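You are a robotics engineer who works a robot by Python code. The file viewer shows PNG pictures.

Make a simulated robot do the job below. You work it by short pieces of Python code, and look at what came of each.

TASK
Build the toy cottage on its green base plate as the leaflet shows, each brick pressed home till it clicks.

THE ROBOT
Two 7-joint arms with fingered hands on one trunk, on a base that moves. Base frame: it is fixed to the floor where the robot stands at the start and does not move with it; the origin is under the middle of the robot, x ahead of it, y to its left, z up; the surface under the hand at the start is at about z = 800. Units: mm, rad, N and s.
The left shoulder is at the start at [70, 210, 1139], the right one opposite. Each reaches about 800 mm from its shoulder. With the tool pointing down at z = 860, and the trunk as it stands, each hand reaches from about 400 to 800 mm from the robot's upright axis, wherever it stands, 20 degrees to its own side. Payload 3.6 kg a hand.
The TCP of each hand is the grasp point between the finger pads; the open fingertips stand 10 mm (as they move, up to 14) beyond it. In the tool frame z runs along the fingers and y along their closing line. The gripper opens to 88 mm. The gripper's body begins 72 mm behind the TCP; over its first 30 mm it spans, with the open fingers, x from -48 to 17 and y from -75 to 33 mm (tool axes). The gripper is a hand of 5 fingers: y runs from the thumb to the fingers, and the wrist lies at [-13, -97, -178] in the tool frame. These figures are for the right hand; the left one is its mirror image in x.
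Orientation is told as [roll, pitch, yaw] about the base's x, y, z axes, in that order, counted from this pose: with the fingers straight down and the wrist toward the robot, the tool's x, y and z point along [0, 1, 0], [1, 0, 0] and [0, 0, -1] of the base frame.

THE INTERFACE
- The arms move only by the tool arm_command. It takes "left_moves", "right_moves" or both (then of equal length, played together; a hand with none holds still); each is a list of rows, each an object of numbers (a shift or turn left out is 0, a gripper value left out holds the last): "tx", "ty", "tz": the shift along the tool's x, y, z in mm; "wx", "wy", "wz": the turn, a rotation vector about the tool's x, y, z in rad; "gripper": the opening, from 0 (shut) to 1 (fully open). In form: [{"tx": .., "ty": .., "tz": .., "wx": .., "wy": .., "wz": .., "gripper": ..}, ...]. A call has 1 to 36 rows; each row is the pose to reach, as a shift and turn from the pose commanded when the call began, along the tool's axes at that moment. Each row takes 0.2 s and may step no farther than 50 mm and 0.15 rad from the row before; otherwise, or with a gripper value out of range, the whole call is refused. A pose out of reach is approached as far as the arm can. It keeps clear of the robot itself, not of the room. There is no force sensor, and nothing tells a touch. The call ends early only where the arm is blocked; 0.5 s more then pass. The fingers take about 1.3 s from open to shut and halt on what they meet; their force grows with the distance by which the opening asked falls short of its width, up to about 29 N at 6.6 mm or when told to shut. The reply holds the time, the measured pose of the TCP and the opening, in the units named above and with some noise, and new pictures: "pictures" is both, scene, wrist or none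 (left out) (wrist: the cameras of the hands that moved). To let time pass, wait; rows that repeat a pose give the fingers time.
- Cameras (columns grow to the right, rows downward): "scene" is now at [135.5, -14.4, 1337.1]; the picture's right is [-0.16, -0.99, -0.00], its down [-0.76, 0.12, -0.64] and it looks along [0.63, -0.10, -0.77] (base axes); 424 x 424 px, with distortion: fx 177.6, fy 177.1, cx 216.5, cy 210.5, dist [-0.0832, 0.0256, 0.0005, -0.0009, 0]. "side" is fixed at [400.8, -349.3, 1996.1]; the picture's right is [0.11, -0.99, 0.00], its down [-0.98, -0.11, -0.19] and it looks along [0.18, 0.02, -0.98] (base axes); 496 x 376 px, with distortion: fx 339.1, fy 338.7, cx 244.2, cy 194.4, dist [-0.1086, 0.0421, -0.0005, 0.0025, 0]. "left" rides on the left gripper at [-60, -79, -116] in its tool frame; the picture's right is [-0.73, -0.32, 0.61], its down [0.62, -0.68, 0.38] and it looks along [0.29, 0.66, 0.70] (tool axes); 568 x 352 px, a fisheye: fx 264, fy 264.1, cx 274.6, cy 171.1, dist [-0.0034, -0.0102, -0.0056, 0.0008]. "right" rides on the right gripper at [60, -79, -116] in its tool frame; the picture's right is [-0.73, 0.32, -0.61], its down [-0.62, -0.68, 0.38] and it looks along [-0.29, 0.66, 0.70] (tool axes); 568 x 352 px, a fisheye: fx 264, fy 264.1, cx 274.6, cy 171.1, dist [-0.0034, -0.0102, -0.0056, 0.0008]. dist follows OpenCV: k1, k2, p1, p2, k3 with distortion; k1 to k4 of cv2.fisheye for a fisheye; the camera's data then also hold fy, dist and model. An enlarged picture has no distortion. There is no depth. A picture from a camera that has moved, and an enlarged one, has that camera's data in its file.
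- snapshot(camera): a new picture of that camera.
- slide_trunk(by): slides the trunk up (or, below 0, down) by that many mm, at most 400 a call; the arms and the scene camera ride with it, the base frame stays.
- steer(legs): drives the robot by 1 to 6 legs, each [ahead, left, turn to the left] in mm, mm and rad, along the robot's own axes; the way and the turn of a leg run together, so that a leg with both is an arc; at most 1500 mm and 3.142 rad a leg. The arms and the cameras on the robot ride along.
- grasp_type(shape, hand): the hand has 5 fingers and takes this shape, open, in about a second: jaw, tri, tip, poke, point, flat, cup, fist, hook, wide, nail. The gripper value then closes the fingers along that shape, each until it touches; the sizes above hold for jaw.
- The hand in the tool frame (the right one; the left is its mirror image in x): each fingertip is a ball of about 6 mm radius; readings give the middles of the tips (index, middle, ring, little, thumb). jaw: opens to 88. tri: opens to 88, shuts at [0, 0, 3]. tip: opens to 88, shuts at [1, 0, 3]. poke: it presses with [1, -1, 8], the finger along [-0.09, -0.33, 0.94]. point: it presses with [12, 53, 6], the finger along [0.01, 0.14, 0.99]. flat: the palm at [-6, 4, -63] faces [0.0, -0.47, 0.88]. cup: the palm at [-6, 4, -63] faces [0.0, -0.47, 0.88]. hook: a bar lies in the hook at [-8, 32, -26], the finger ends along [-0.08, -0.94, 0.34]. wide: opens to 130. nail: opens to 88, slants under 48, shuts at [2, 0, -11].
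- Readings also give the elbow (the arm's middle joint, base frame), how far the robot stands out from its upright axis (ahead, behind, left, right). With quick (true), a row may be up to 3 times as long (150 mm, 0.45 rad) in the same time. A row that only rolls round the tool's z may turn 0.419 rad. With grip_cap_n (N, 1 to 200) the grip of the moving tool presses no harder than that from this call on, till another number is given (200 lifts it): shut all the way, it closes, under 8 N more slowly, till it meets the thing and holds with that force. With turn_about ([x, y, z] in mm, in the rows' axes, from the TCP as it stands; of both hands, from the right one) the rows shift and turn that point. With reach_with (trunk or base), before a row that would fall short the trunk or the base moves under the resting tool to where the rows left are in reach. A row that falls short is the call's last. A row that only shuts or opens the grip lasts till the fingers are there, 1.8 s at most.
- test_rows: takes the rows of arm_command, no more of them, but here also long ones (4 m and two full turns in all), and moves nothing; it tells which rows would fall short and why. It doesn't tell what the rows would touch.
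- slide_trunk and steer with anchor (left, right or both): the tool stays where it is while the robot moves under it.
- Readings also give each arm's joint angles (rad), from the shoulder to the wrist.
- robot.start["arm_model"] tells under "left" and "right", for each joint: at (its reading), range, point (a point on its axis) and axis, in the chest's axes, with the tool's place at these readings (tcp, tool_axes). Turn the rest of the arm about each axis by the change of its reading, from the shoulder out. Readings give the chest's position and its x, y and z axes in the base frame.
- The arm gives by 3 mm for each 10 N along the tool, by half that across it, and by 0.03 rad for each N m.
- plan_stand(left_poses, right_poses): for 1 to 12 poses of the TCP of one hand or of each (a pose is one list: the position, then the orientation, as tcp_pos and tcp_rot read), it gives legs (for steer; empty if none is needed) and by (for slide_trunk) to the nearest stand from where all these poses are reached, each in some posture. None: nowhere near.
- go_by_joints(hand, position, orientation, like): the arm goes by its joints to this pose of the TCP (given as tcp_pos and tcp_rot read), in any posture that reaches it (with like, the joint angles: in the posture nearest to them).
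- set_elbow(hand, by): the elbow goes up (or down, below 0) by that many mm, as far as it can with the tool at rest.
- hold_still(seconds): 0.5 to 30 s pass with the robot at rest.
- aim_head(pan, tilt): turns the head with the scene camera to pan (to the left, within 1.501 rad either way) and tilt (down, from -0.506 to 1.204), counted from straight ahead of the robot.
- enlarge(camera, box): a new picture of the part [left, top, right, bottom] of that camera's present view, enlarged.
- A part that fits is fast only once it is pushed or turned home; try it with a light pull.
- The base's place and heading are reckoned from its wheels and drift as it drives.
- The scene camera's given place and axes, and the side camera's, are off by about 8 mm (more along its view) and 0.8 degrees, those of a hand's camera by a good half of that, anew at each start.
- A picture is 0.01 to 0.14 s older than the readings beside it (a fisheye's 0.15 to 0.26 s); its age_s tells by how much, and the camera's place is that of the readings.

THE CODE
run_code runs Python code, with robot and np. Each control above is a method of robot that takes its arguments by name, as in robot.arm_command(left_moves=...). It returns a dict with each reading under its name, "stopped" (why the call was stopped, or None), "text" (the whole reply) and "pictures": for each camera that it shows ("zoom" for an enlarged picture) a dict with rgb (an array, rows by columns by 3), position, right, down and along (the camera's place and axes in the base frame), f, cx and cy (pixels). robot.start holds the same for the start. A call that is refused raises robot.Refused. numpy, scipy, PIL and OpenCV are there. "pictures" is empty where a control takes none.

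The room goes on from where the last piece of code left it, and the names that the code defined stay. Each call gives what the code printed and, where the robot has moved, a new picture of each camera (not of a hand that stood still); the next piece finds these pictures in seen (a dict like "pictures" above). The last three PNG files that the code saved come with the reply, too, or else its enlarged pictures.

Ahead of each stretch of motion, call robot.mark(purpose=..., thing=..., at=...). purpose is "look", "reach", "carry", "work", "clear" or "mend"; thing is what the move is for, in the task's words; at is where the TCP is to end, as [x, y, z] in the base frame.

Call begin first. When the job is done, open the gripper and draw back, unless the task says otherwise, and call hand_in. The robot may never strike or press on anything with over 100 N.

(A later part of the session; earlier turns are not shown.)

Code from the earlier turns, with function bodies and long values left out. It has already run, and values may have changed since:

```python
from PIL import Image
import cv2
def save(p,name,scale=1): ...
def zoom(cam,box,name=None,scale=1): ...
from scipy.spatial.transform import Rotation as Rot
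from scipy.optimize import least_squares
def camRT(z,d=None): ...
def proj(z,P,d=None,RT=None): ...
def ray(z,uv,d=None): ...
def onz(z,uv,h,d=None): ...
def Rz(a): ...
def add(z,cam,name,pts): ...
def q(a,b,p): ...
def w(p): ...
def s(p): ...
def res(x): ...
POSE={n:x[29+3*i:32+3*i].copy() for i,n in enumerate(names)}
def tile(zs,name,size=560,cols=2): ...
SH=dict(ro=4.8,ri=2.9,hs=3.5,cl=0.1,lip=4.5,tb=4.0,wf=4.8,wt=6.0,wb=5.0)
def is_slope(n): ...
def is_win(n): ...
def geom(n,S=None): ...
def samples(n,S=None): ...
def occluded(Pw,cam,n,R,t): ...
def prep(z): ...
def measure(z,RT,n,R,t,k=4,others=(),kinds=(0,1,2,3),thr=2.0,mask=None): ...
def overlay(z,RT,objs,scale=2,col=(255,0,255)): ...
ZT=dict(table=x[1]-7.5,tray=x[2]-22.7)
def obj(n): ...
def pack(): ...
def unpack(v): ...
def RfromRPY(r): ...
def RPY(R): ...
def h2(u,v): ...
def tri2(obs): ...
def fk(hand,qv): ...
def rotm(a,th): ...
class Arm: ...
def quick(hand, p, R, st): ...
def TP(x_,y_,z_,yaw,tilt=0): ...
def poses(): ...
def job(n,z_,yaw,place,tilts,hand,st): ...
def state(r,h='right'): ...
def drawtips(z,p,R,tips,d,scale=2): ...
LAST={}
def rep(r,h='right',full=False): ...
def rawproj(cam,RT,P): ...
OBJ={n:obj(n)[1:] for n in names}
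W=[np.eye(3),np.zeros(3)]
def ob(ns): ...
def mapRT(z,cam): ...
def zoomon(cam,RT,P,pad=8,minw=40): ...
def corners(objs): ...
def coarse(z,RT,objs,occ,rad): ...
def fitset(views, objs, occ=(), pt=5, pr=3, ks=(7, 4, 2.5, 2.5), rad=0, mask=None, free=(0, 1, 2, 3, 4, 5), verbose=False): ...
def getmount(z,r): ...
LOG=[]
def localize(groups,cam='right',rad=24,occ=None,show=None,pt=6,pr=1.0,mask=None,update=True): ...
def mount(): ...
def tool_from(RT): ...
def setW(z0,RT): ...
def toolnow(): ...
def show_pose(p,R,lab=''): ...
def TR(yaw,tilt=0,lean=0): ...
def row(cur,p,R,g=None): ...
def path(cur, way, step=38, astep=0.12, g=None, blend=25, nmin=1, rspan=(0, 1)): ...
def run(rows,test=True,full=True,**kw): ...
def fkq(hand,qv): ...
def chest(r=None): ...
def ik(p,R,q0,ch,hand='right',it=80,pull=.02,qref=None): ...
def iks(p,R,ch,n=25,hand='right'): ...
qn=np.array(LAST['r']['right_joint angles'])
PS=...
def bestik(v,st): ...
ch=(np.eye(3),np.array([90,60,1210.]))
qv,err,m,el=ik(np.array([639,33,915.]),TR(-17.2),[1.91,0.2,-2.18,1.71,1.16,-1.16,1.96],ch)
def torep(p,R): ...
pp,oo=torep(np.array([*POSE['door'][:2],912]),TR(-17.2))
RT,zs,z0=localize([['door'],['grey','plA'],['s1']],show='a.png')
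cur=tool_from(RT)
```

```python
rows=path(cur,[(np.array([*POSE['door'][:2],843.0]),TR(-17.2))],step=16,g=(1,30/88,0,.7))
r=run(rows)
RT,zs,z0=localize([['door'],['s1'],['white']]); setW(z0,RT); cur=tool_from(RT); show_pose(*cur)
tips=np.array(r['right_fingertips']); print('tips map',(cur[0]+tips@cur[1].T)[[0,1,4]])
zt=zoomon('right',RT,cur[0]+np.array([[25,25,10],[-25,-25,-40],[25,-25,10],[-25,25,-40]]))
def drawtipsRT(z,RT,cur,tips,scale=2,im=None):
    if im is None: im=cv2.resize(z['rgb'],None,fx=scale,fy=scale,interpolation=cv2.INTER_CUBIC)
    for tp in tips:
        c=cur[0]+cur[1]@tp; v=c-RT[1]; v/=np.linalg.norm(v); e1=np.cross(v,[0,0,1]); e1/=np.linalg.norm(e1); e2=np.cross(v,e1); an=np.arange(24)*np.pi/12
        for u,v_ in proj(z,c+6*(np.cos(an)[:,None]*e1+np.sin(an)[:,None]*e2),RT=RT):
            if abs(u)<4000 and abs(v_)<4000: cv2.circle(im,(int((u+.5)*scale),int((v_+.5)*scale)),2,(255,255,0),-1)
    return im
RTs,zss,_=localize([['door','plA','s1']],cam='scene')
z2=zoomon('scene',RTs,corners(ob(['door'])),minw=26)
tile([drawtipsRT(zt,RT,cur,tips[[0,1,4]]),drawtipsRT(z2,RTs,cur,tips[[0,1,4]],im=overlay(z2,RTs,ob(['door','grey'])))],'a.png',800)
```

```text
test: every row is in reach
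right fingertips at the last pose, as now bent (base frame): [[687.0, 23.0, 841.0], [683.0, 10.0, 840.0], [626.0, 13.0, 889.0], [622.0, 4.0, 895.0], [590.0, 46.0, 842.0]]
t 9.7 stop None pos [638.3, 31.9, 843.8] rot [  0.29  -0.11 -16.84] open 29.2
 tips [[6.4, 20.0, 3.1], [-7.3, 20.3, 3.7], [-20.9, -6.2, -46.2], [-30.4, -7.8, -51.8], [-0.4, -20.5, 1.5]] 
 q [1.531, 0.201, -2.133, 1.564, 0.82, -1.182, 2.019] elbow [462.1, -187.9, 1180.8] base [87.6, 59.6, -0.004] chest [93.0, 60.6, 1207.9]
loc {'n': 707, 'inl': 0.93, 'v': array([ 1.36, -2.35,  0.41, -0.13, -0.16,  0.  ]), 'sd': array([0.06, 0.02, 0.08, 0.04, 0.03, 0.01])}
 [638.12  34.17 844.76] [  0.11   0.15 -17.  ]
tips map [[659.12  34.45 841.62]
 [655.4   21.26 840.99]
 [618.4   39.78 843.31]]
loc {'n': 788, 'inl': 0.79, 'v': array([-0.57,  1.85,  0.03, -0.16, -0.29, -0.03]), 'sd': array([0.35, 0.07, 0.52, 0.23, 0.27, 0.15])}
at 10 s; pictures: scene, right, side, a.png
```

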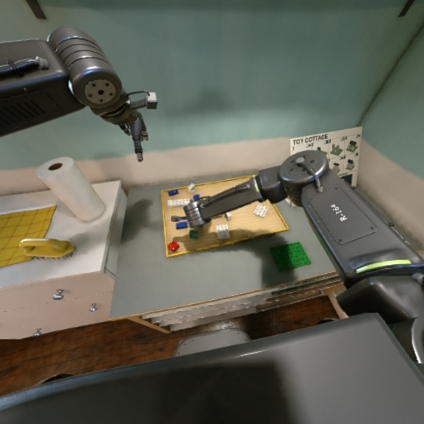

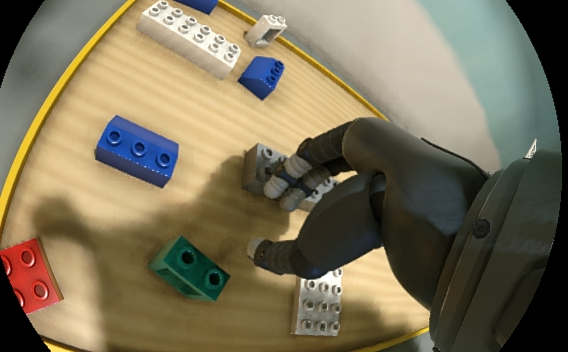

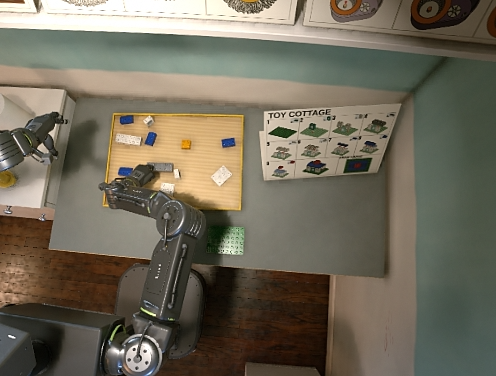

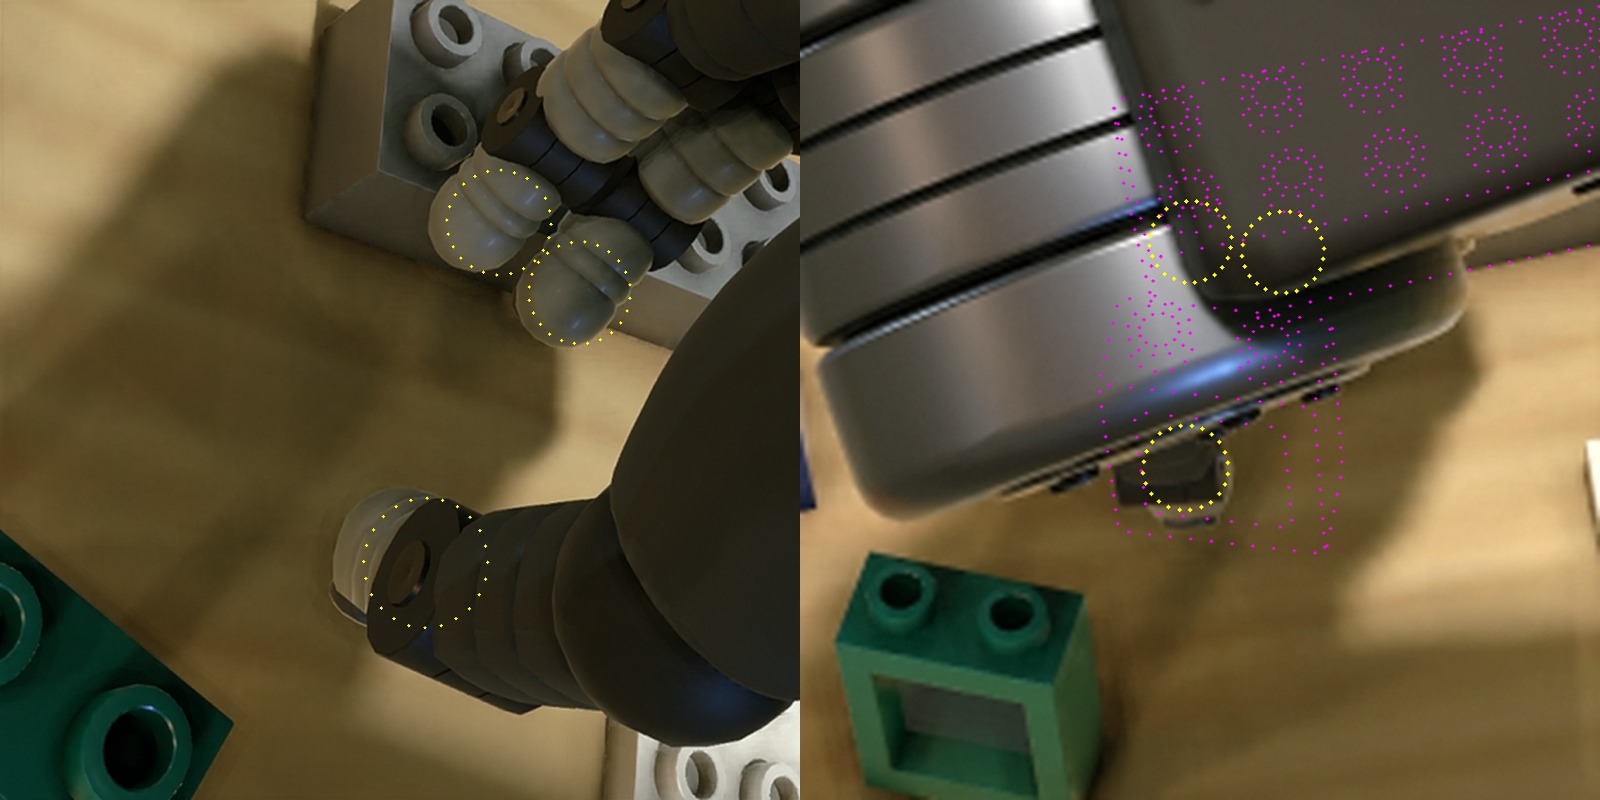

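```python
print(r['text'][:300])
s_=800/848
a=onz(z2,h2((900-800)/s_,590/s_),845.2,None); 
def onzRT(z,RT,uv,h):
    v=RT[0]@np.array([(uv[0]-z['cx'])/z['f'],(uv[1]-z['cy'])/z['f'],1]); return RT[1]+v*(h-RT[1][2])/v[2]
a=onzRT(z2,RTs,h2(100/s_,590/s_),845.2); b=onzRT(z2,RTs,h2(217/s_,610/s_),845.2); print(a,b)
c=(a+b)/2; yaw=np.arctan2(*(a-b)[1::-1])-np.pi/2
OBJ['door']=(Rz(yaw),np.array([c[0],c[1],ZT['tray']]))
def refit(n,RT,cam='right',free=(0,1,5),rad=20,pt=4,pr=5,extra=(),show=None,mask=None,occ=None,pad=10,ks=(7,4,2.5,2.5),commit=True):
    z=zoomon(cam,RT,corners(ob([n])),pad=pad,minw=40 if cam in('right','left') else 30); views=[(z,RT)]+list(extra)
    occ=ob([m for m in OBJ if m!=n]) if occ is None else occ
    dR,dt,info=fitset(views,ob([n]),occ,pt,pr,rad=rad,free=free,mask=mask,ks=ks)
    R,t=OBJ[n]; new=(dR@R,dR@t+dt)
    if commit: OBJ[n]=new
    print(n,new[1],np.degrees(Rot.from_matrix(new[0]).as_euler('xyz')).round(2),info)
    if show: Image.fromarray(overlay(z,RT,[(n,)+new]+occ)).save(show)
    return z,new
z,_=refit('door',RT,show='a.png')
for n in('grey','plA','s1','red'): refit(n,RT,commit=False)
zq=zoom('scene',[160,195,240,255],'b.png',2)
```

```text
clock: 9.7
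left_tcp_pos: [648.4, 163.6, 1184.5]
left_tcp_rot: [-0.001, 0.004, -0.002]
left_opening: 87.5
left_shape: jaw
left_fingertips: [[-4.3, 48.9, 2.6], [9.0, 49.5, 2.6], [23.2, 49.1, -0.2], [36.3, 48.2, -15.8], [0.2, -51.0, 1.5]]
left_joint angles: [2.012, 0.623, -1.651, 1.749, 1.37, -1.408, 1
[603.47  81.01 845.2 ] [597.53  65.37 845.2 ]
door [599.75  73.41 802.68] [  0.     0.   -22.93] {'n': 159, 'inl': 0.72, 'v': array([-0.75,  0.22,  0.  ,  0.  ,  0.  , -2.1 ]), 'sd': array([0.02, 0.03, 0.  , 0.  , 0.  , 0.11])}
grey [691.05  -6.2  802.68] [0.   0.   4.26] {'n': 325, 'inl': 0.76, 'v': array([-0.02, -0.19,  0.  ,  0.  ,  0.  , -0.15]), 'sd': array([0.04, 0.03, 0.  , 0.  , 0.  , 0.06])}
plA [604.07 -44.08 802.68] [ 0.    0.   -1.19] {'n': 375, 'inl': 0.77, 'v': array([-0.31, -0.48,  0.  ,  0.  ,  0.  ,  0.11]), 'sd': array([0.03, 0.03, 0.  , 0.  , 0.  , 0.07])}
s1 [662.88 118.89 802.68] [0.   0.   1.61] {'n': 191, 'inl': 0.9, 'v': array([0.01, 0.02, 0.  , 0.  , 0.  , 0.01]), 'sd': array([0.02, 0.03, 0.  , 0.  , 0.  , 0.1 ])}
red [565.   155.01 802.68] [  0.     0.   -48.75] {'n': 170, 'inl': 0.79, 'v': array([-0.11,  0.11,  0.  ,  0.  ,  0.  , -0.36]), 'sd': array([0.03, 0.03, 0.  , 0.  , 0.  , 0.14])}
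at 10 s; pictures: a.png, b.png
```

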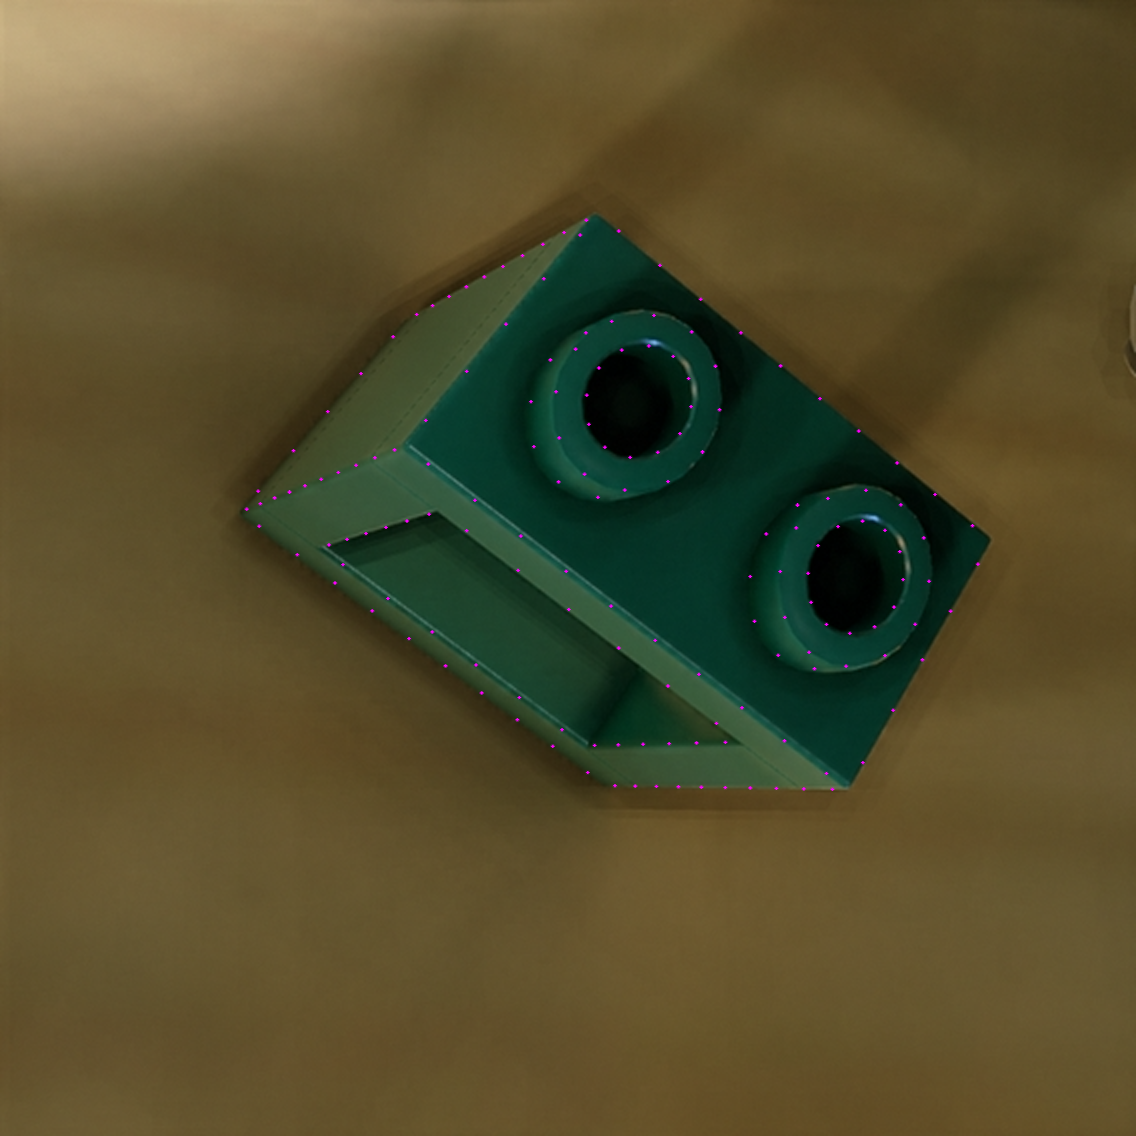

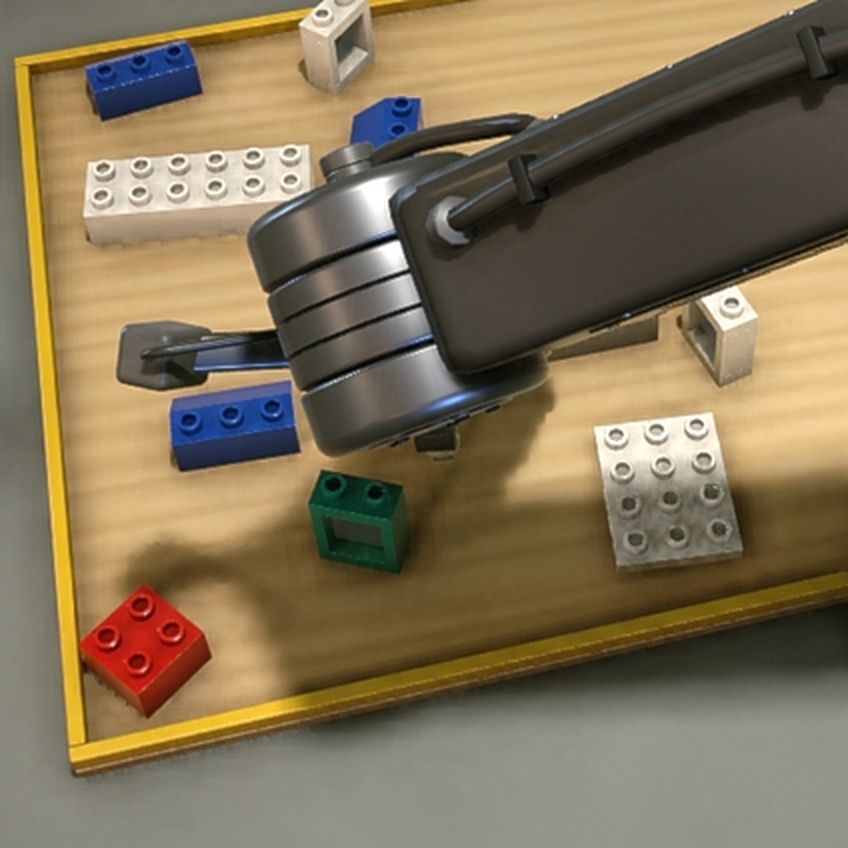

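```python
def yawof(R): return float(np.degrees(np.arctan2(R[1,0],R[0,0])))
R_,t_=OBJ['door']; tgt=np.array([t_[0],t_[1],843.0])
robot.mark(purpose='mend',thing='teal door brick',at=tgt.tolist())
rows=path(cur,[[cur[0][0],cur[0][1],872],[tgt[0],tgt[1],872],(tgt,TR(yawof(R_)))],step=15,blend=14)
r=run(rows,test=False)
RT,zs,z0=localize([['s1'],['white'],['red']]); setW(z0,RT); cur=tool_from(RT); show_pose(*cur)
z,_=refit('door',RT)
tips=np.array(r['right_fingertips']); print('door top centre in tool',(OBJ['door'][1]+[0,0,38.4]-cur[0])@cur[1])
zt=zoomon('right',RT,cur[0]+np.array([[25,25,10],[-25,-25,-40],[25,-25,10],[-25,25,-40]]))
RTs,zss,_=localize([['plA','plB']],cam='scene')
z2=zoomon('scene',RTs,corners(ob(['door'])),minw=26)
tile([drawtipsRT(zt,RT,cur,tips[[0,1,4]]),drawtipsRT(z2,RTs,cur,tips[[0,1,4]],im=overlay(z2,RTs,ob(['door','grey'])))],'a.png',800)
```

```text
t 12.1 stop None pos [597.7, 70.2, 841.2] rot [ -0.06  -0.23 -22.57] open 30.3
 tips [[6.9, 20.5, 2.9], [-7.2, 21.2, 3.2], [-20.9, -6.2, -46.2], [-30.4, -6.6, -52.0], [-0.4, -20.5, 1.5]] 
 q [1.513, 0.089, -2.098, 1.599, 0.871, -1.356, 2.171] elbow [464.8, -152.0, 1169.2] base [87.6, 59.6, -0.004] chest [94.3, 61.7, 1202.5]
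loc {'n': 877, 'inl': 0.9, 'v': array([ 1.26,  0.37, -1.31,  0.02,  0.14, -0.  ]), 'sd': array([0.03, 0.01, 0.04, 0.04, 0.02, 0.01])}
 [599.71  72.65 843.09] [ -0.18  -0.11 -22.65]
door [599.95  73.55 802.68] [  0.     0.   -22.75] {'n': 150, 'inl': 0.79, 'v': array([0.19, 0.14, 0.  , 0.  , 0.  , 0.18]), 'sd': array([0.03, 0.03, 0.  , 0.  , 0.  , 0.15])}
door top centre in tool [ 0.93 -0.13  2.  ]
loc {'n': 869, 'inl': 0.8, 'v': array([-1.2 ,  1.32,  0.68, -0.14, -0.37, -0.09]), 'sd': array([0.74, 0.31, 1.06, 0.19, 0.29, 0.1 ])}
at 12 s; pictures: scene, right, side, a.png
```

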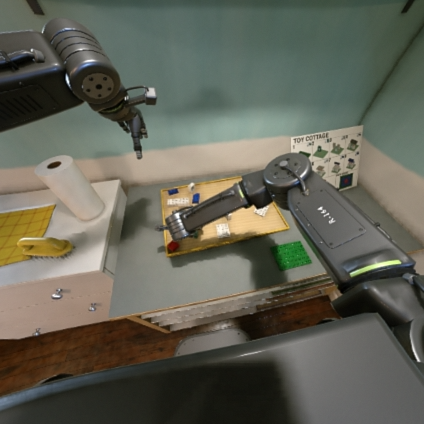

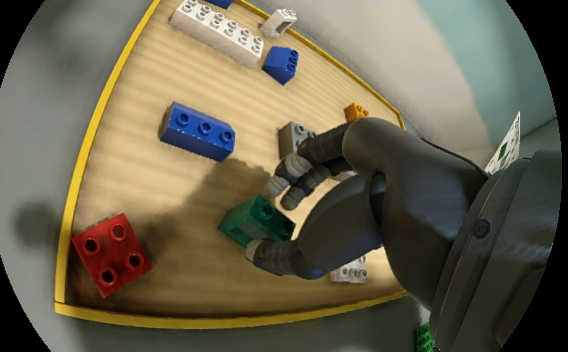

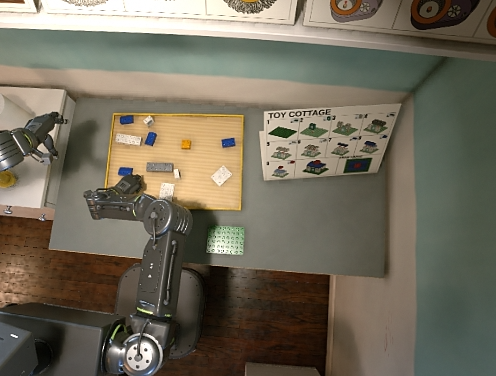

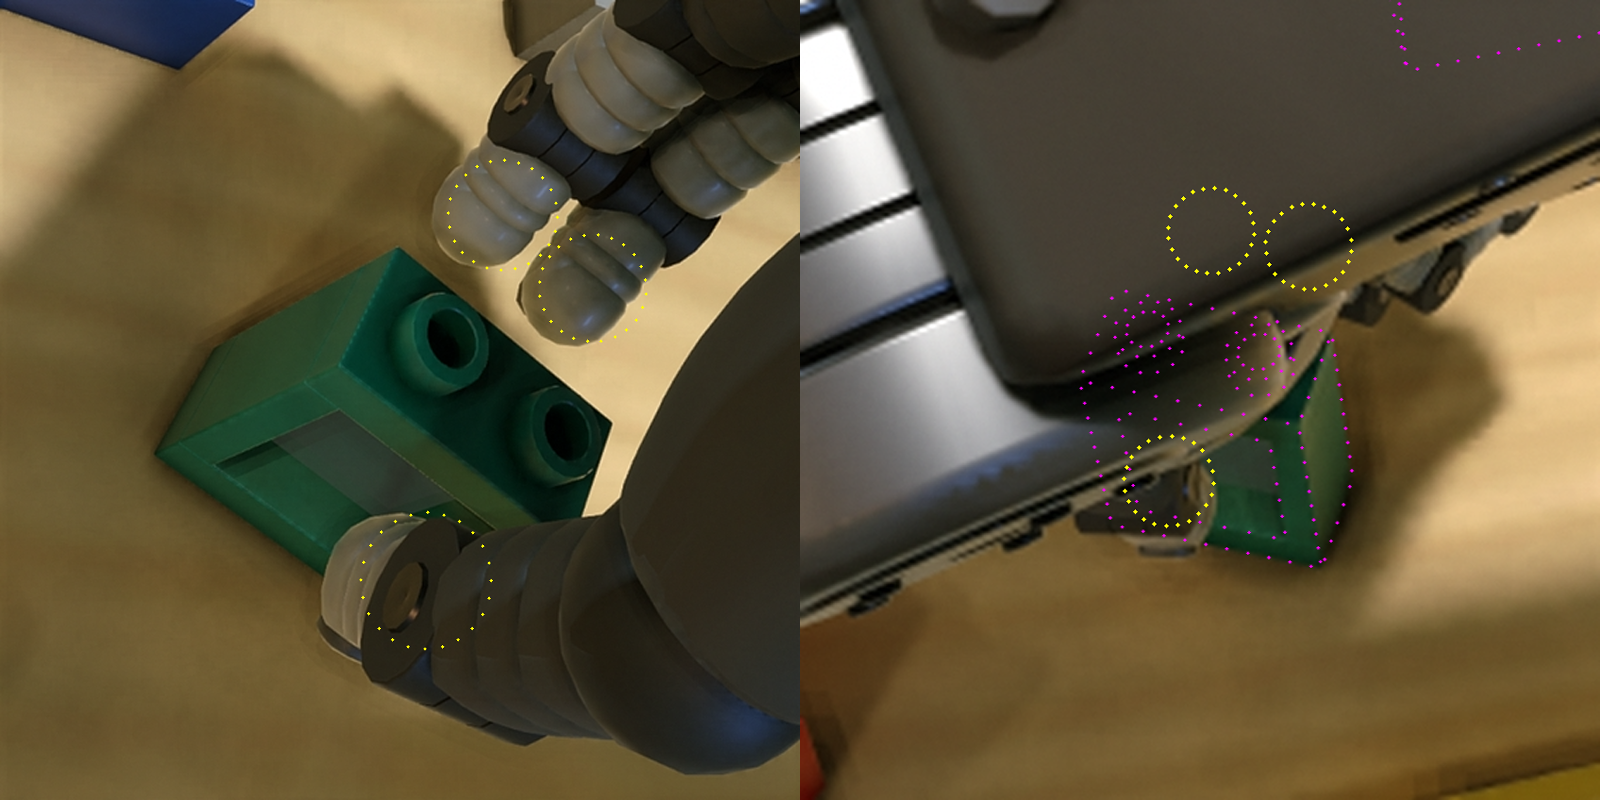

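```python
robot.mark(purpose='reach',thing='teal door brick',at=tgt.tolist())
r=run([dict(gripper=0)],test=False,grip_cap_n=18)
def camT():
    Rm,tm=mount(); return (Rm,tm)
HELD={}
def fitheld(n,guess=None,rad=14,show='a.png',pt=3,pr=5,mask=None,pad=12,ks=(9,5,3,2.5,2.5)):
    # pose of a held brick in the tool frame
    R,t=guess if guess is not None else HELD[n]; RT=camT()
    z=zoomon('right',RT,corners([(n,R,t)]),pad=pad)
    dR,dt,info=fitset([(z,RT)],[(n,R,t)],(),pt,pr,rad=rad,mask=mask,ks=ks); HELD[n]=(dR@R,dR@t+dt)
    print('held',n,'t',HELD[n][1],'zaxis',HELD[n][0][:,2].round(3).tolist(),info)
    if show: Image.fromarray(overlay(z,RT,[(n,)+HELD[n]])).save(show)
    return z
def intool(n,cur): R,t=OBJ[n]; return cur[1].T@R,cur[1].T@(t-cur[0])
z=fitheld('door',intool('door',cur))
```

```text
t 13.5 stop None pos [597.7, 70.2, 841.1] rot [ -0.06  -0.23 -22.57] open 12.9
 tips [[6.9, 11.8, 3.5], [-8.5, 10.5, 3.0], [-20.8, -5.4, -48.1], [-29.7, -6.8, -53.3], [1.0, -11.4, 1.7]] 
 q [1.513, 0.091, -2.098, 1.599, 0.871, -1.354, 2.171] elbow [464.8, -152.0, 1169.2] base [87.6, 59.6, -0.004] chest [94.3, 61.7, 1202.5]
held door t [ 1.59  0.24 39.24] zaxis [-0.022, 0.0, -1.0] {'n': 138, 'inl': 0.81, 'v': array([ 0.19,  0.41, -1.15, -0.03,  1.05,  4.74]), 'sd': array([0.11, 0.15, 0.24, 0.13, 0.13, 0.17])}
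at 14 s; pictures: scene, right, side, a.png
```

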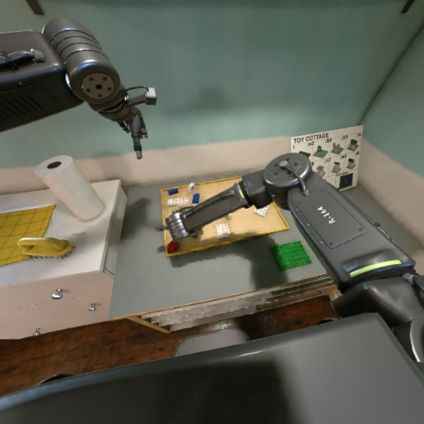

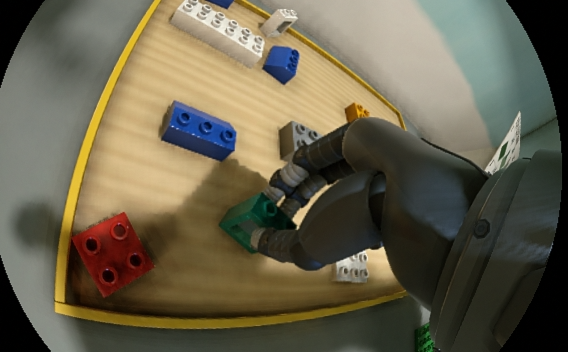

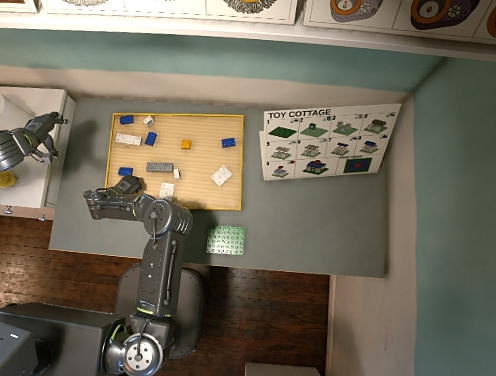

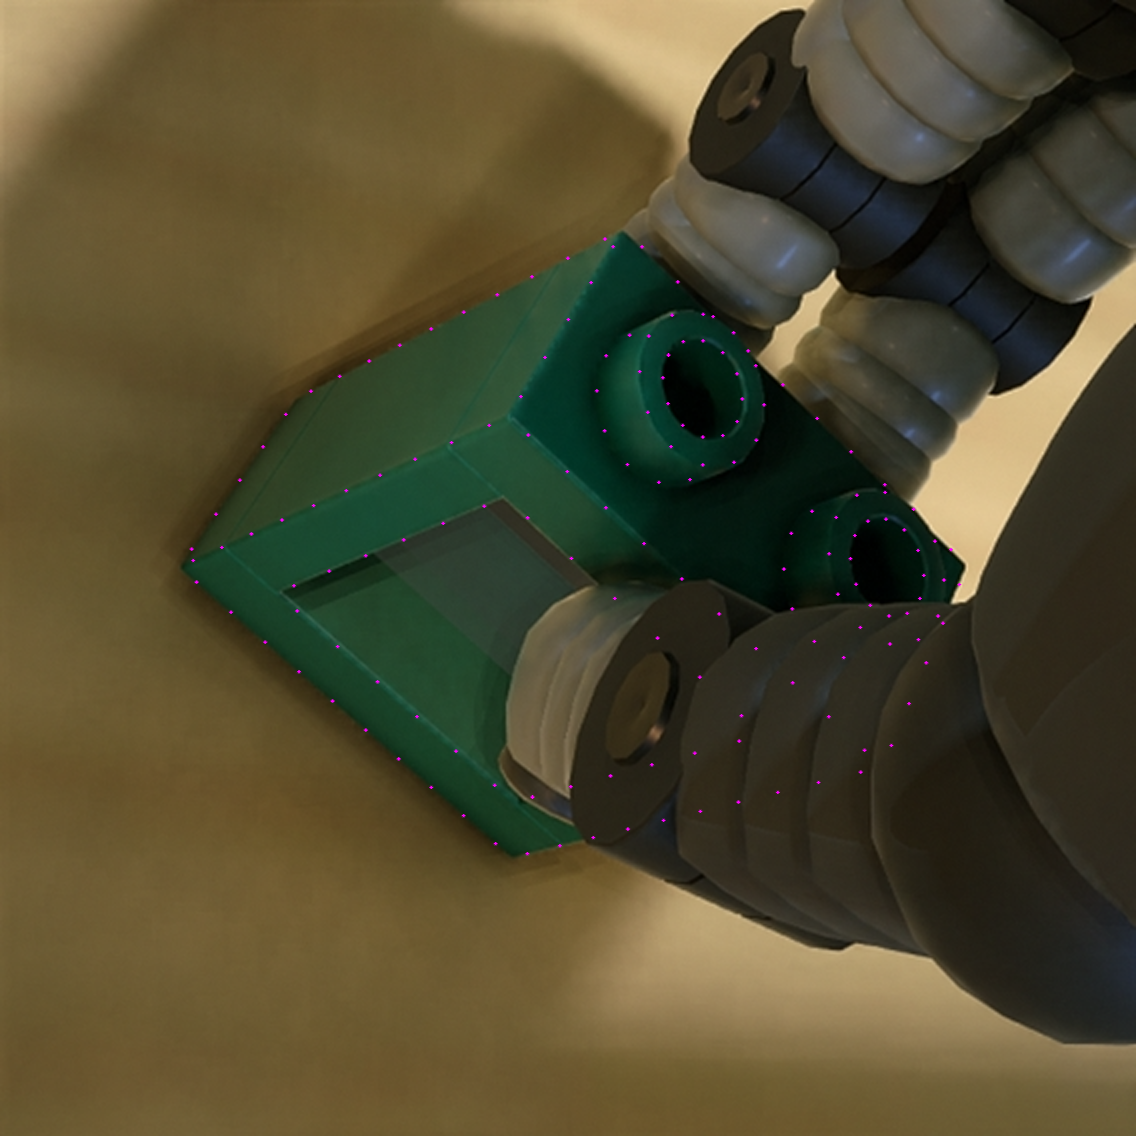

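```python
TB=SH['tb']
SLOT=dict(door=(-24,0,0,0),winL=(-24,32,0,0),winR=(-24,-32,0,0),grey=(16,0,0,0),white=(16,0,19.2,0),plL=(0,24,38.4,0),plR=(0,-24,38.4,0),bL=(16,24,44.8,0),bR=(16,-24,44.8,0),fL=(-16,24,44.8,180),fR=(-16,-24,44.8,180),red=(0,0,64,0))
def slot(s,flip=0):
    Rb,tb=OBJ['base']; a=SLOT[s]; return Rb@Rz(np.radians(a[3]+flip)),tb+Rb@np.array([a[0],a[1],a[2]+SH['tb']])
def toolfor(n,Rt,up=0):
    Rh,th=HELD[n]; R=Rt[0]@Rh.T; return Rt[1]+[0,0,up]-R@th,R
del OBJ['door']
tg=toolfor('door',slot('door'),14); show_pose(*tg)
robot.mark(purpose='carry',thing='teal door brick',at=toolfor('door',slot('door'))[0].tolist())
rows=path(cur,[cur[0]+[0,0,55],tg[0]+[0,0,35],tg],step=34,blend=35,rspan=(.1,.9))
print(len(rows),robot.test_rows(right_moves=rows)['text'])
```

```text
[ 433.62 -277.07  856.36] [-1.23 -0.02  7.41]
17 every row is in reach
right fingertips at the last pose, as now bent (base frame): [[443.0, -270.0, 850.0], [444.0, -285.0, 850.0], [428.0, -299.0, 901.0], [428.0, -308.0, 907.0], [421.0, -279.0, 851.0]]
at 14 s; pictures: scene, side
```

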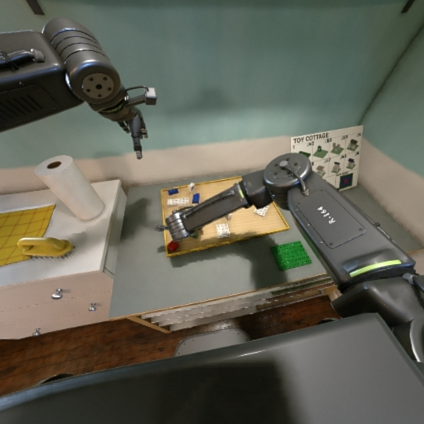

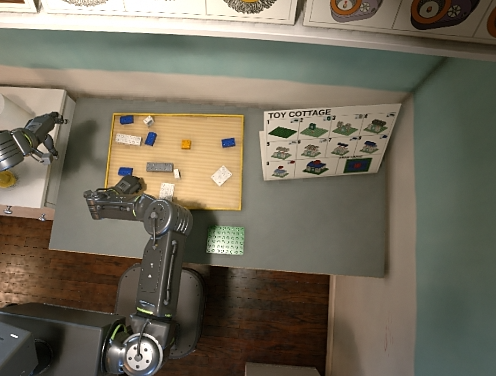

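```python
r=run(rows,test=False)
def heldmap(n,cur): Rh,th=HELD[n]; return (n,cur[1]@Rh,cur[0]+cur[1]@th)
def handmask(cur,RT,tips=None,extra=0):
    # True where the sight line misses a rough capsule model of thumb and fingers
    tips=np.array(LAST['r']['right_fingertips']) if tips is None else tips
    th=tips[4]+[0,0,3]; base=np.array([-2,-30,-62.]); mid=th+(np.array([0,-42,-45.])-th)*.55
    caps=[(th,mid,8.5),(mid,base,12),(base,np.array([-8,-25,-90.]),24)]
    for i in(0,1): t_=tips[i]+[0,0,2]; k=np.array([t_[0],max(t_[1]+12,30),-30]); caps+=[(t_,k,7.5)]
    def m(uv,Pw):
        P=(Pw-cur[0])@cur[1]; c=(RT[1]-cur[0])@cur[1]; ok=np.ones(len(P),bool); d=P-c; L=np.linalg.norm(d,axis=1); d=d/L[:,None]
        for a,b,rr in caps:
            for s_ in np.linspace(0,1,7):
                x_=a+(b-a)*s_-c; t_=d@x_; ok&=~((t_<L)&(np.linalg.norm(x_-t_[:,None]*d,axis=1)<rr+extra))
        return ok
    return m
def relerr(n,cur,s,flip=0):
    _,R,t=heldmap(n,cur); Rs,ts=slot(s,flip); Rb=OBJ['base'][0]
    e=Rb.T@(t-ts); a=np.degrees(Rb.T@Rot.from_matrix(R@Rs.T).as_rotvec()); print('ERR vs slot',s,'xyz',e,'rot',a); return e,a
def survey(n,s,built=('base',),flip=0,rad=16,show='a.png',hrad=10):
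    z0=robot.snapshot(camera='right')['pictures']['right']; RT=mapRT(z0,'right'); cur=tool_from(RT)
    if n: zh=fitheld(n,show=None,rad=hrad,mask=handmask((np.zeros(3),np.eye(3)),camT()))
    occ=[heldmap(n,cur)] if n else []
    z=zoomon('right',RT,corners(ob(built)),pad=6)
    c=slot(s)[1]; z2=zoomon('right',RT,c+np.array([[a,b,h] for a in(-28,28) for b in(-36,36) for h in(0,20)]),pad=2)
    dR,dt,info=fitset([(z,RT),(z2,RT)],ob(built),occ,5,1,rad=rad,mask=handmask(cur,RT)); print('loc',info)
    RT=(dR.T@RT[0],dR.T@(RT[1]-dt)); LOG.append((z0,RT,LAST['r'],info)); setW(z0,RT); cur=tool_from(RT); show_pose(*cur,'tool')
    objs=ob(built)+([heldmap(n,cur)] if n else [])
    if n: relerr(n,cur,s,flip)
    if show: tile([overlay(z,RT,objs),z2],show,800)
    return cur,RT,z2
cur,RT,z2=survey('door','door')
```

```text
t 18.3 stop None pos [430.3, -280.5, 852.1] rot [-1.2  -0.34  7.16] open 7.0
 tips [[6.4, 6.7, 1.1], [-7.8, 4.7, 2.5], [-21.1, -3.6, -55.3], [-30.0, -5.0, -58.9], [-1.1, -4.5, -0.1]] 
 q [1.562, 1.7, -2.299, 2.332, 0.321, -0.644, 1.121] elbow [139.2, -459.0, 1185.1] base [87.6, 59.6, -0.004] chest [91.2, 59.7, 1204.9]
held door t [-0.59  0.7  40.49] zaxis [-0.01, 0.016, -1.0] {'n': 60, 'inl': 0.72, 'v': array([-1.97,  0.77,  1.25,  0.9 , -0.63, -0.91]), 'sd': array([0.21, 0.33, 0.58, 0.28, 0.27, 0.37])}
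loc {'n': 1759, 'inl': 0.95, 'v': array([-0.56,  1.25,  1.29, -0.08,  0.14, -0.04]), 'sd': array([0.04, 0.02, 0.05, 0.05, 0.05, 0.03])}
tool [ 432.03 -279.99  852.75] [-1.22 -0.43  7.18]
ERR vs slot door xyz [-0.79 -4.98  9.19] rot [-0.65  0.46  0.66]
at 18 s; pictures: scene, right, side, a.png
```

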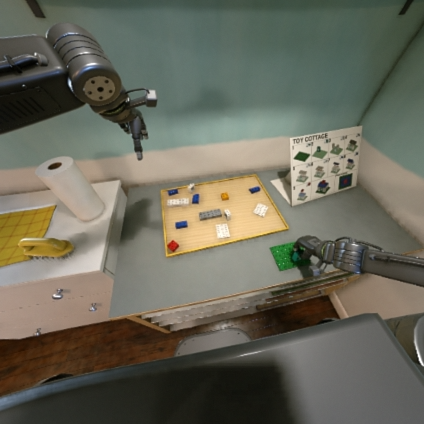

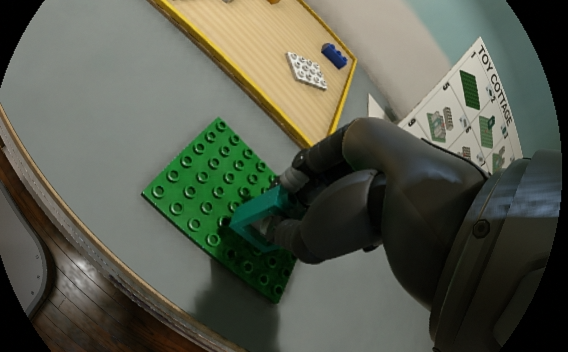

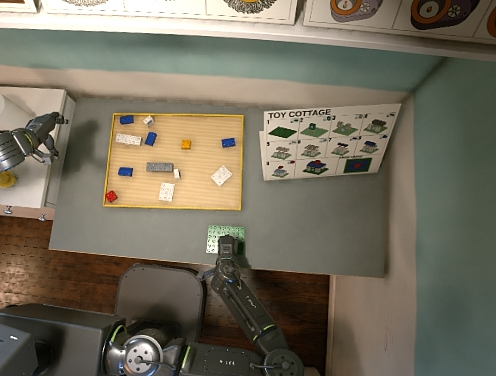

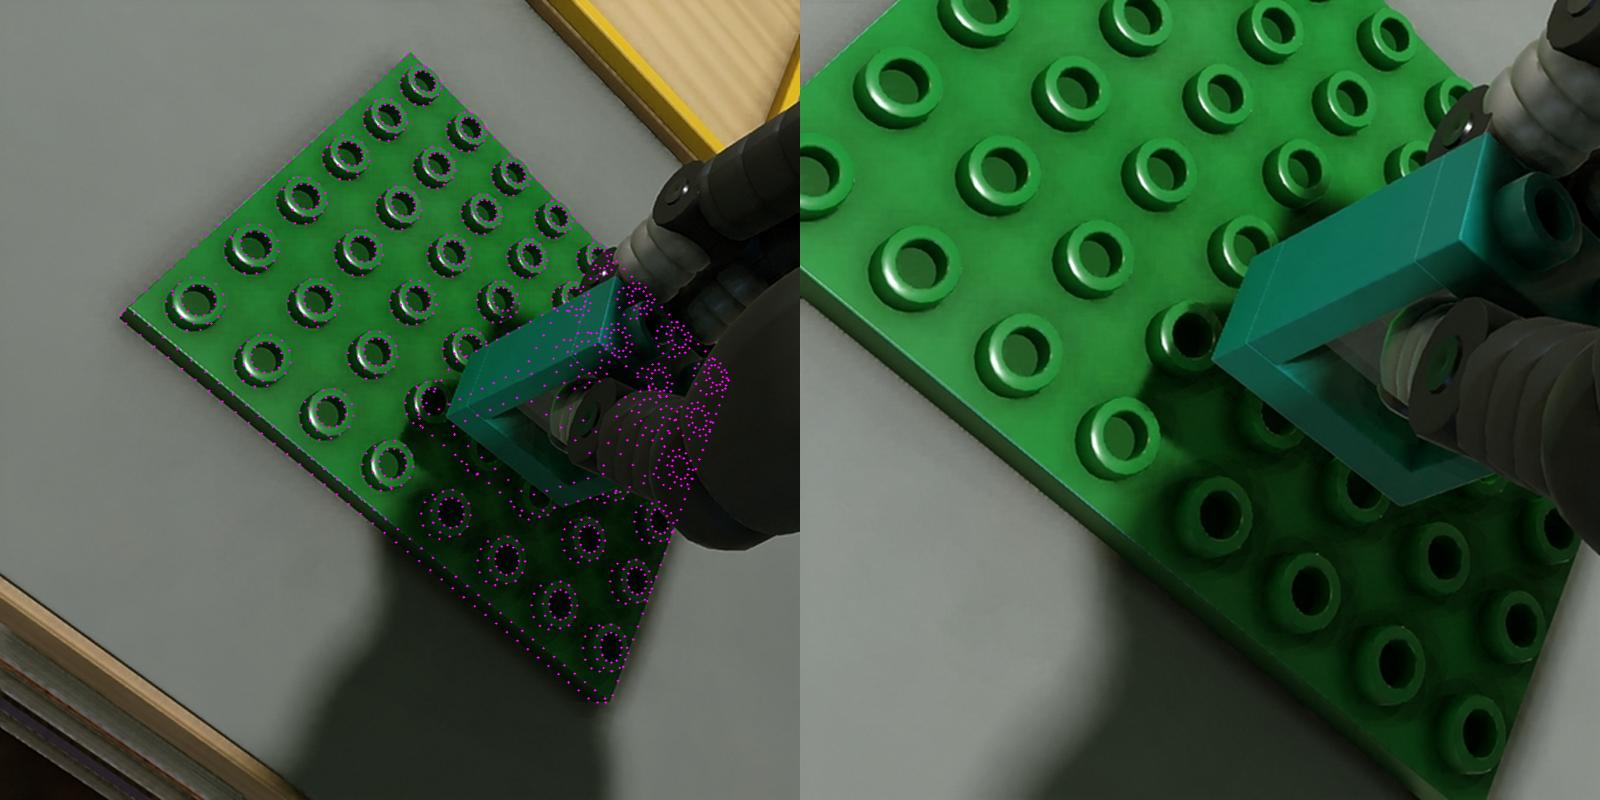

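```python
def pnp(z,RT,pts,uvs,R,t):
    pts=np.array(pts,float); uvs=np.array(uvs,float)
    def f(v): return (proj(z,pts@(Rot.from_rotvec(v[3:]).as_matrix()@R).T+t+v[:3],RT=RT)-uvs).ravel()
    s_=least_squares(f,np.zeros(6),x_scale=[1,1,1,.02,.02,.02]); print('pnp rms',np.sqrt(np.mean(s_.fun**2)).round(2))
    return Rot.from_rotvec(s_.x[3:]).as_matrix()@R,t+s_.x[:3]
k=568/800; a,b=7.7,15.7
HELD['door']=pnp(z2,camT(),[(-a,b,0),(a,b,0),(-a,-b,0),(-a,b,38.4),(a,b,38.4)],[((u-800+.5)*k-.5,(v+.5)*k-.5) for u,v in[(1214,358),(1250,262),(1399,506),(1461,236),(1489,133)]],*HELD['door'])
zh=fitheld('door',rad=0,ks=(5,3,2.5,2.5),show='a.png',mask=handmask((np.zeros(3),np.eye(3)),camT(),extra=-2))
relerr('door',cur,'door')
RTs,zss,_=localize([['base'],['plA','plB']],cam='scene')
zz=zoomon('scene',RTs,corners([heldmap('door',cur)]),minw=28)
tile([overlay(zz,RTs,ob(['base'])+[heldmap('door',cur)]),zz],'b.png',800)
```

```text
pnp rms 0.92
held door t [ 0.8  -1.81 26.5 ] zaxis [-0.099, 0.172, -0.98] {'n': 105, 'inl': 0.82, 'v': array([ 1.06, -1.33, -2.08, -1.18, -0.14, -0.69]), 'sd': array([0.12, 0.17, 0.26, 0.18, 0.15, 0.21])}
ERR vs slot door xyz [-3.53 -3.5  23.12] rot [4.29 9.56 7.01]
loc {'n': 2630, 'inl': 0.83, 'v': array([-1.1 ,  0.38,  0.33, -0.01, -0.24,  0.02]), 'sd': array([0.07, 0.07, 0.14, 0.05, 0.04, 0.03])}
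at 18 s; pictures: a.png, b.png
```

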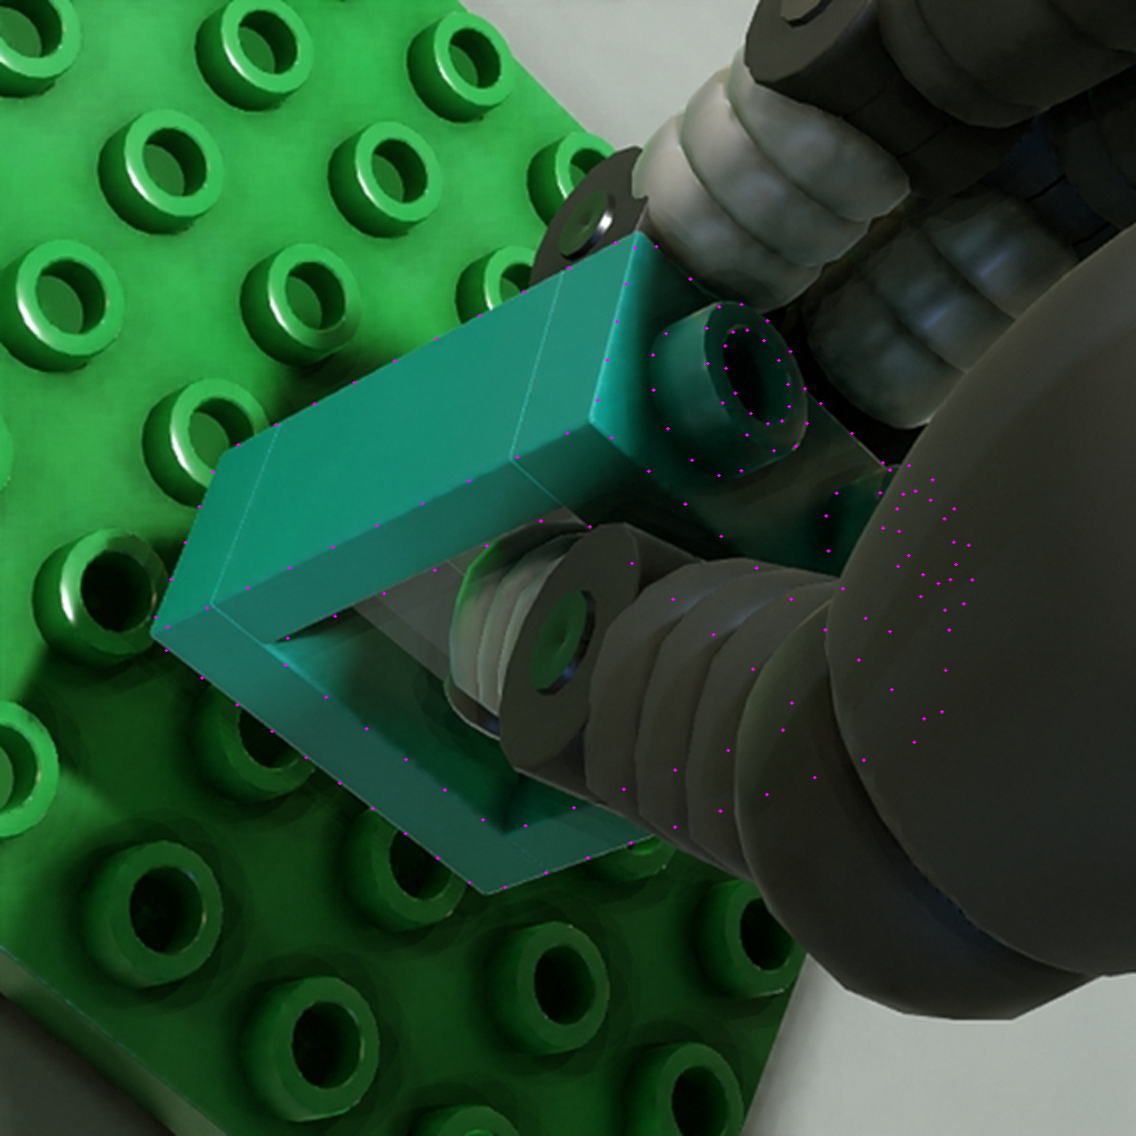

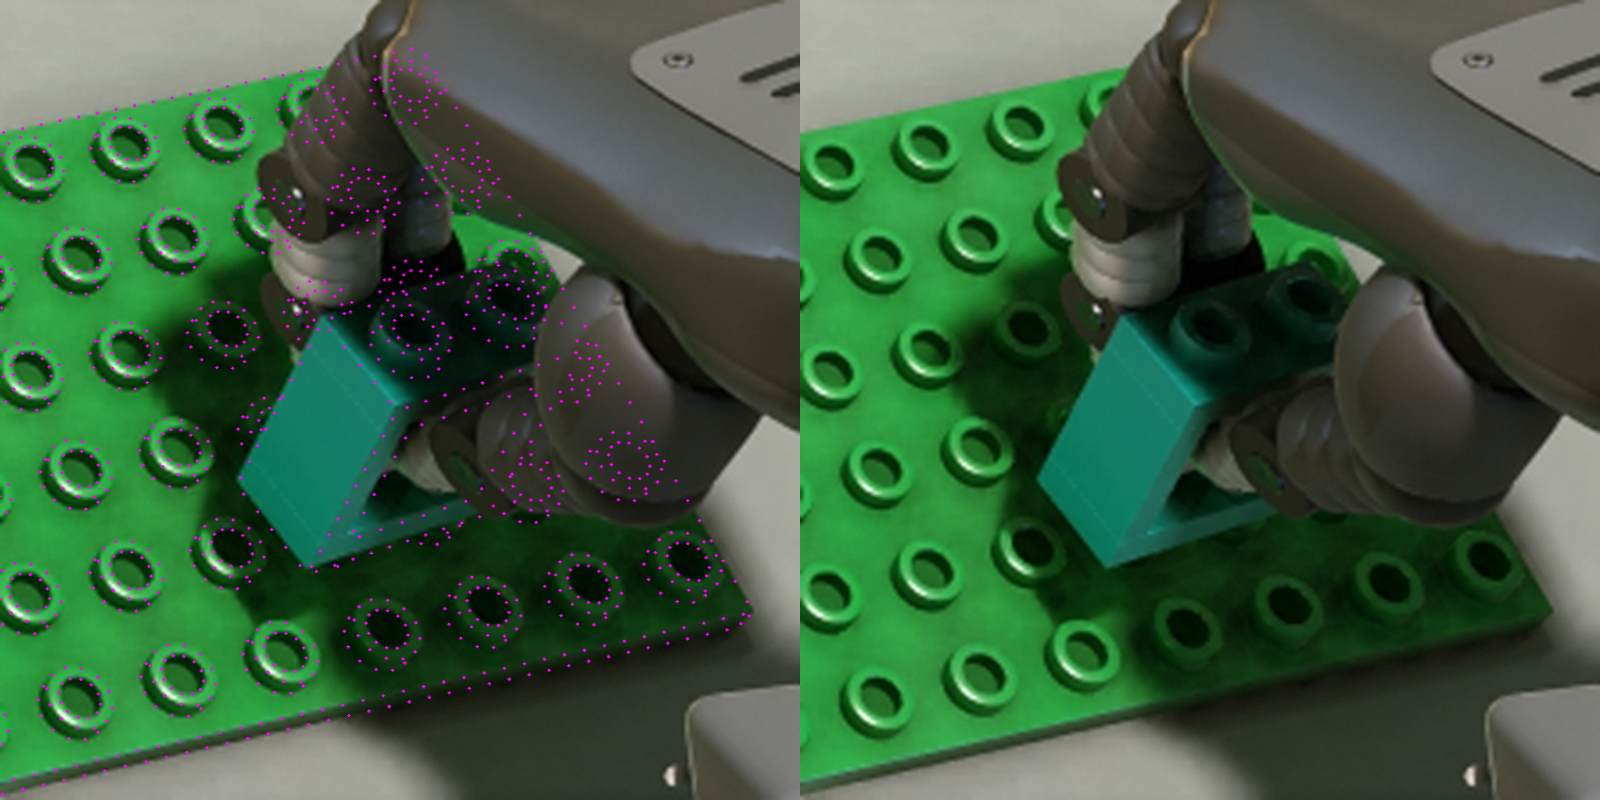

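```python
tg=toolfor('door',slot('door'),7); show_pose(*tg)
rows=path(cur,[tg],step=8,astep=.07)
r=run(rows)
def survey2(n,s,built=('base',),flip=0,scene=True,show='a.png',hrad=8,rad=16,ex=-2):
    cur,RT,z2=survey(None,s,built,flip,rad=rad,show=None) if n is None else survey(n,s,built,flip,rad=rad,show=None,hrad=hrad)
    ims=[]; hm=[heldmap(n,cur)] if n else []
    ims=[overlay(z2,RT,ob(built)+hm),z2]
    if scene:
        z0=robot.snapshot(camera='scene')['pictures']['scene']; RTs=mapRT(z0,'scene')
        zb_=zoomon('scene',RTs,corners(ob(built)),pad=2)
        dR,dt,info=fitset([(zb_,RTs)],ob(built),hm,3,.3,rad=14,mask=handmask(cur,RTs)); RTs=(dR.T@RTs[0],dR.T@(RTs[1]-dt)); print('scene',info); LAST['RTs']=RTs
        zz=zoomon('scene',RTs,corners(hm) if hm else slot(s)[1]+np.array([[20,20,0],[-20,-20,30]]),minw=30,pad=3)
        ims+=[overlay(zz,RTs,ob(built)+hm),zz]
    tile(ims,show,750)
    return cur,RT,z2
cur,RT,z2=survey2('door','door')
```

```text
[ 431.   -274.47  836.46] [-5.74 -9.89  0.55]
test: every row is in reach
right fingertips at the last pose, as now bent (base frame): [[437.0, -267.0, 836.0], [436.0, -281.0, 836.0], [417.0, -289.0, 892.0], [415.0, -298.0, 897.0], [427.0, -274.0, 836.0]]
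t 19.5 stop None pos [430.2, -274.0, 836.1] rot [-5.39 -9.63  0.46] open 6.6
 tips [[6.4, 6.7, 1.1], [-7.8, 4.7, 2.5], [-21.1, -3.6, -55.3], [-30.0, -5.0, -58.9], [-1.1, -4.5, -0.1]] 
 q [1.529, 1.569, -2.492, 2.361, -0.272, -0.881, 1.698] elbow [175.6, -455.6, 1178.4] base [87.6, 59.6, -0.004] chest [91.5, 59.7, 1204.9]
held door t [ 0.85 -2.15 25.99] zaxis [-0.097, 0.17, -0.981] {'n': 95, 'inl': 0.92, 'v': array([ 0.08, -0.39, -0.52, -0.15, -0.06, -0.2 ]), 'sd': array([0.13, 0.21, 0.32, 0.21, 0.18, 0.22])}
loc {'n': 1723, 'inl': 0.94, 'v': array([ 0.56, -0.11,  0.71,  0.16, -0.36, -0.25]), 'sd': array([0.04, 0.03, 0.04, 0.04, 0.04, 0.02])}
tool [ 432.43 -272.96  836.23] [-5.51 -9.34  0.7 ]
ERR vs slot door xyz [0.83 1.68 7.17] rot [0.15 0.42 0.39]
scene {'n': 1038, 'inl': 0.95, 'v': array([-2.05,  0.67, -0.26, -0.19,  0.11,  0.27]), 'sd': array([0.22, 0.27, 0.53, 0.11, 0.12, 0.05])}
at 20 s; pictures: scene, right, side, a.png
```

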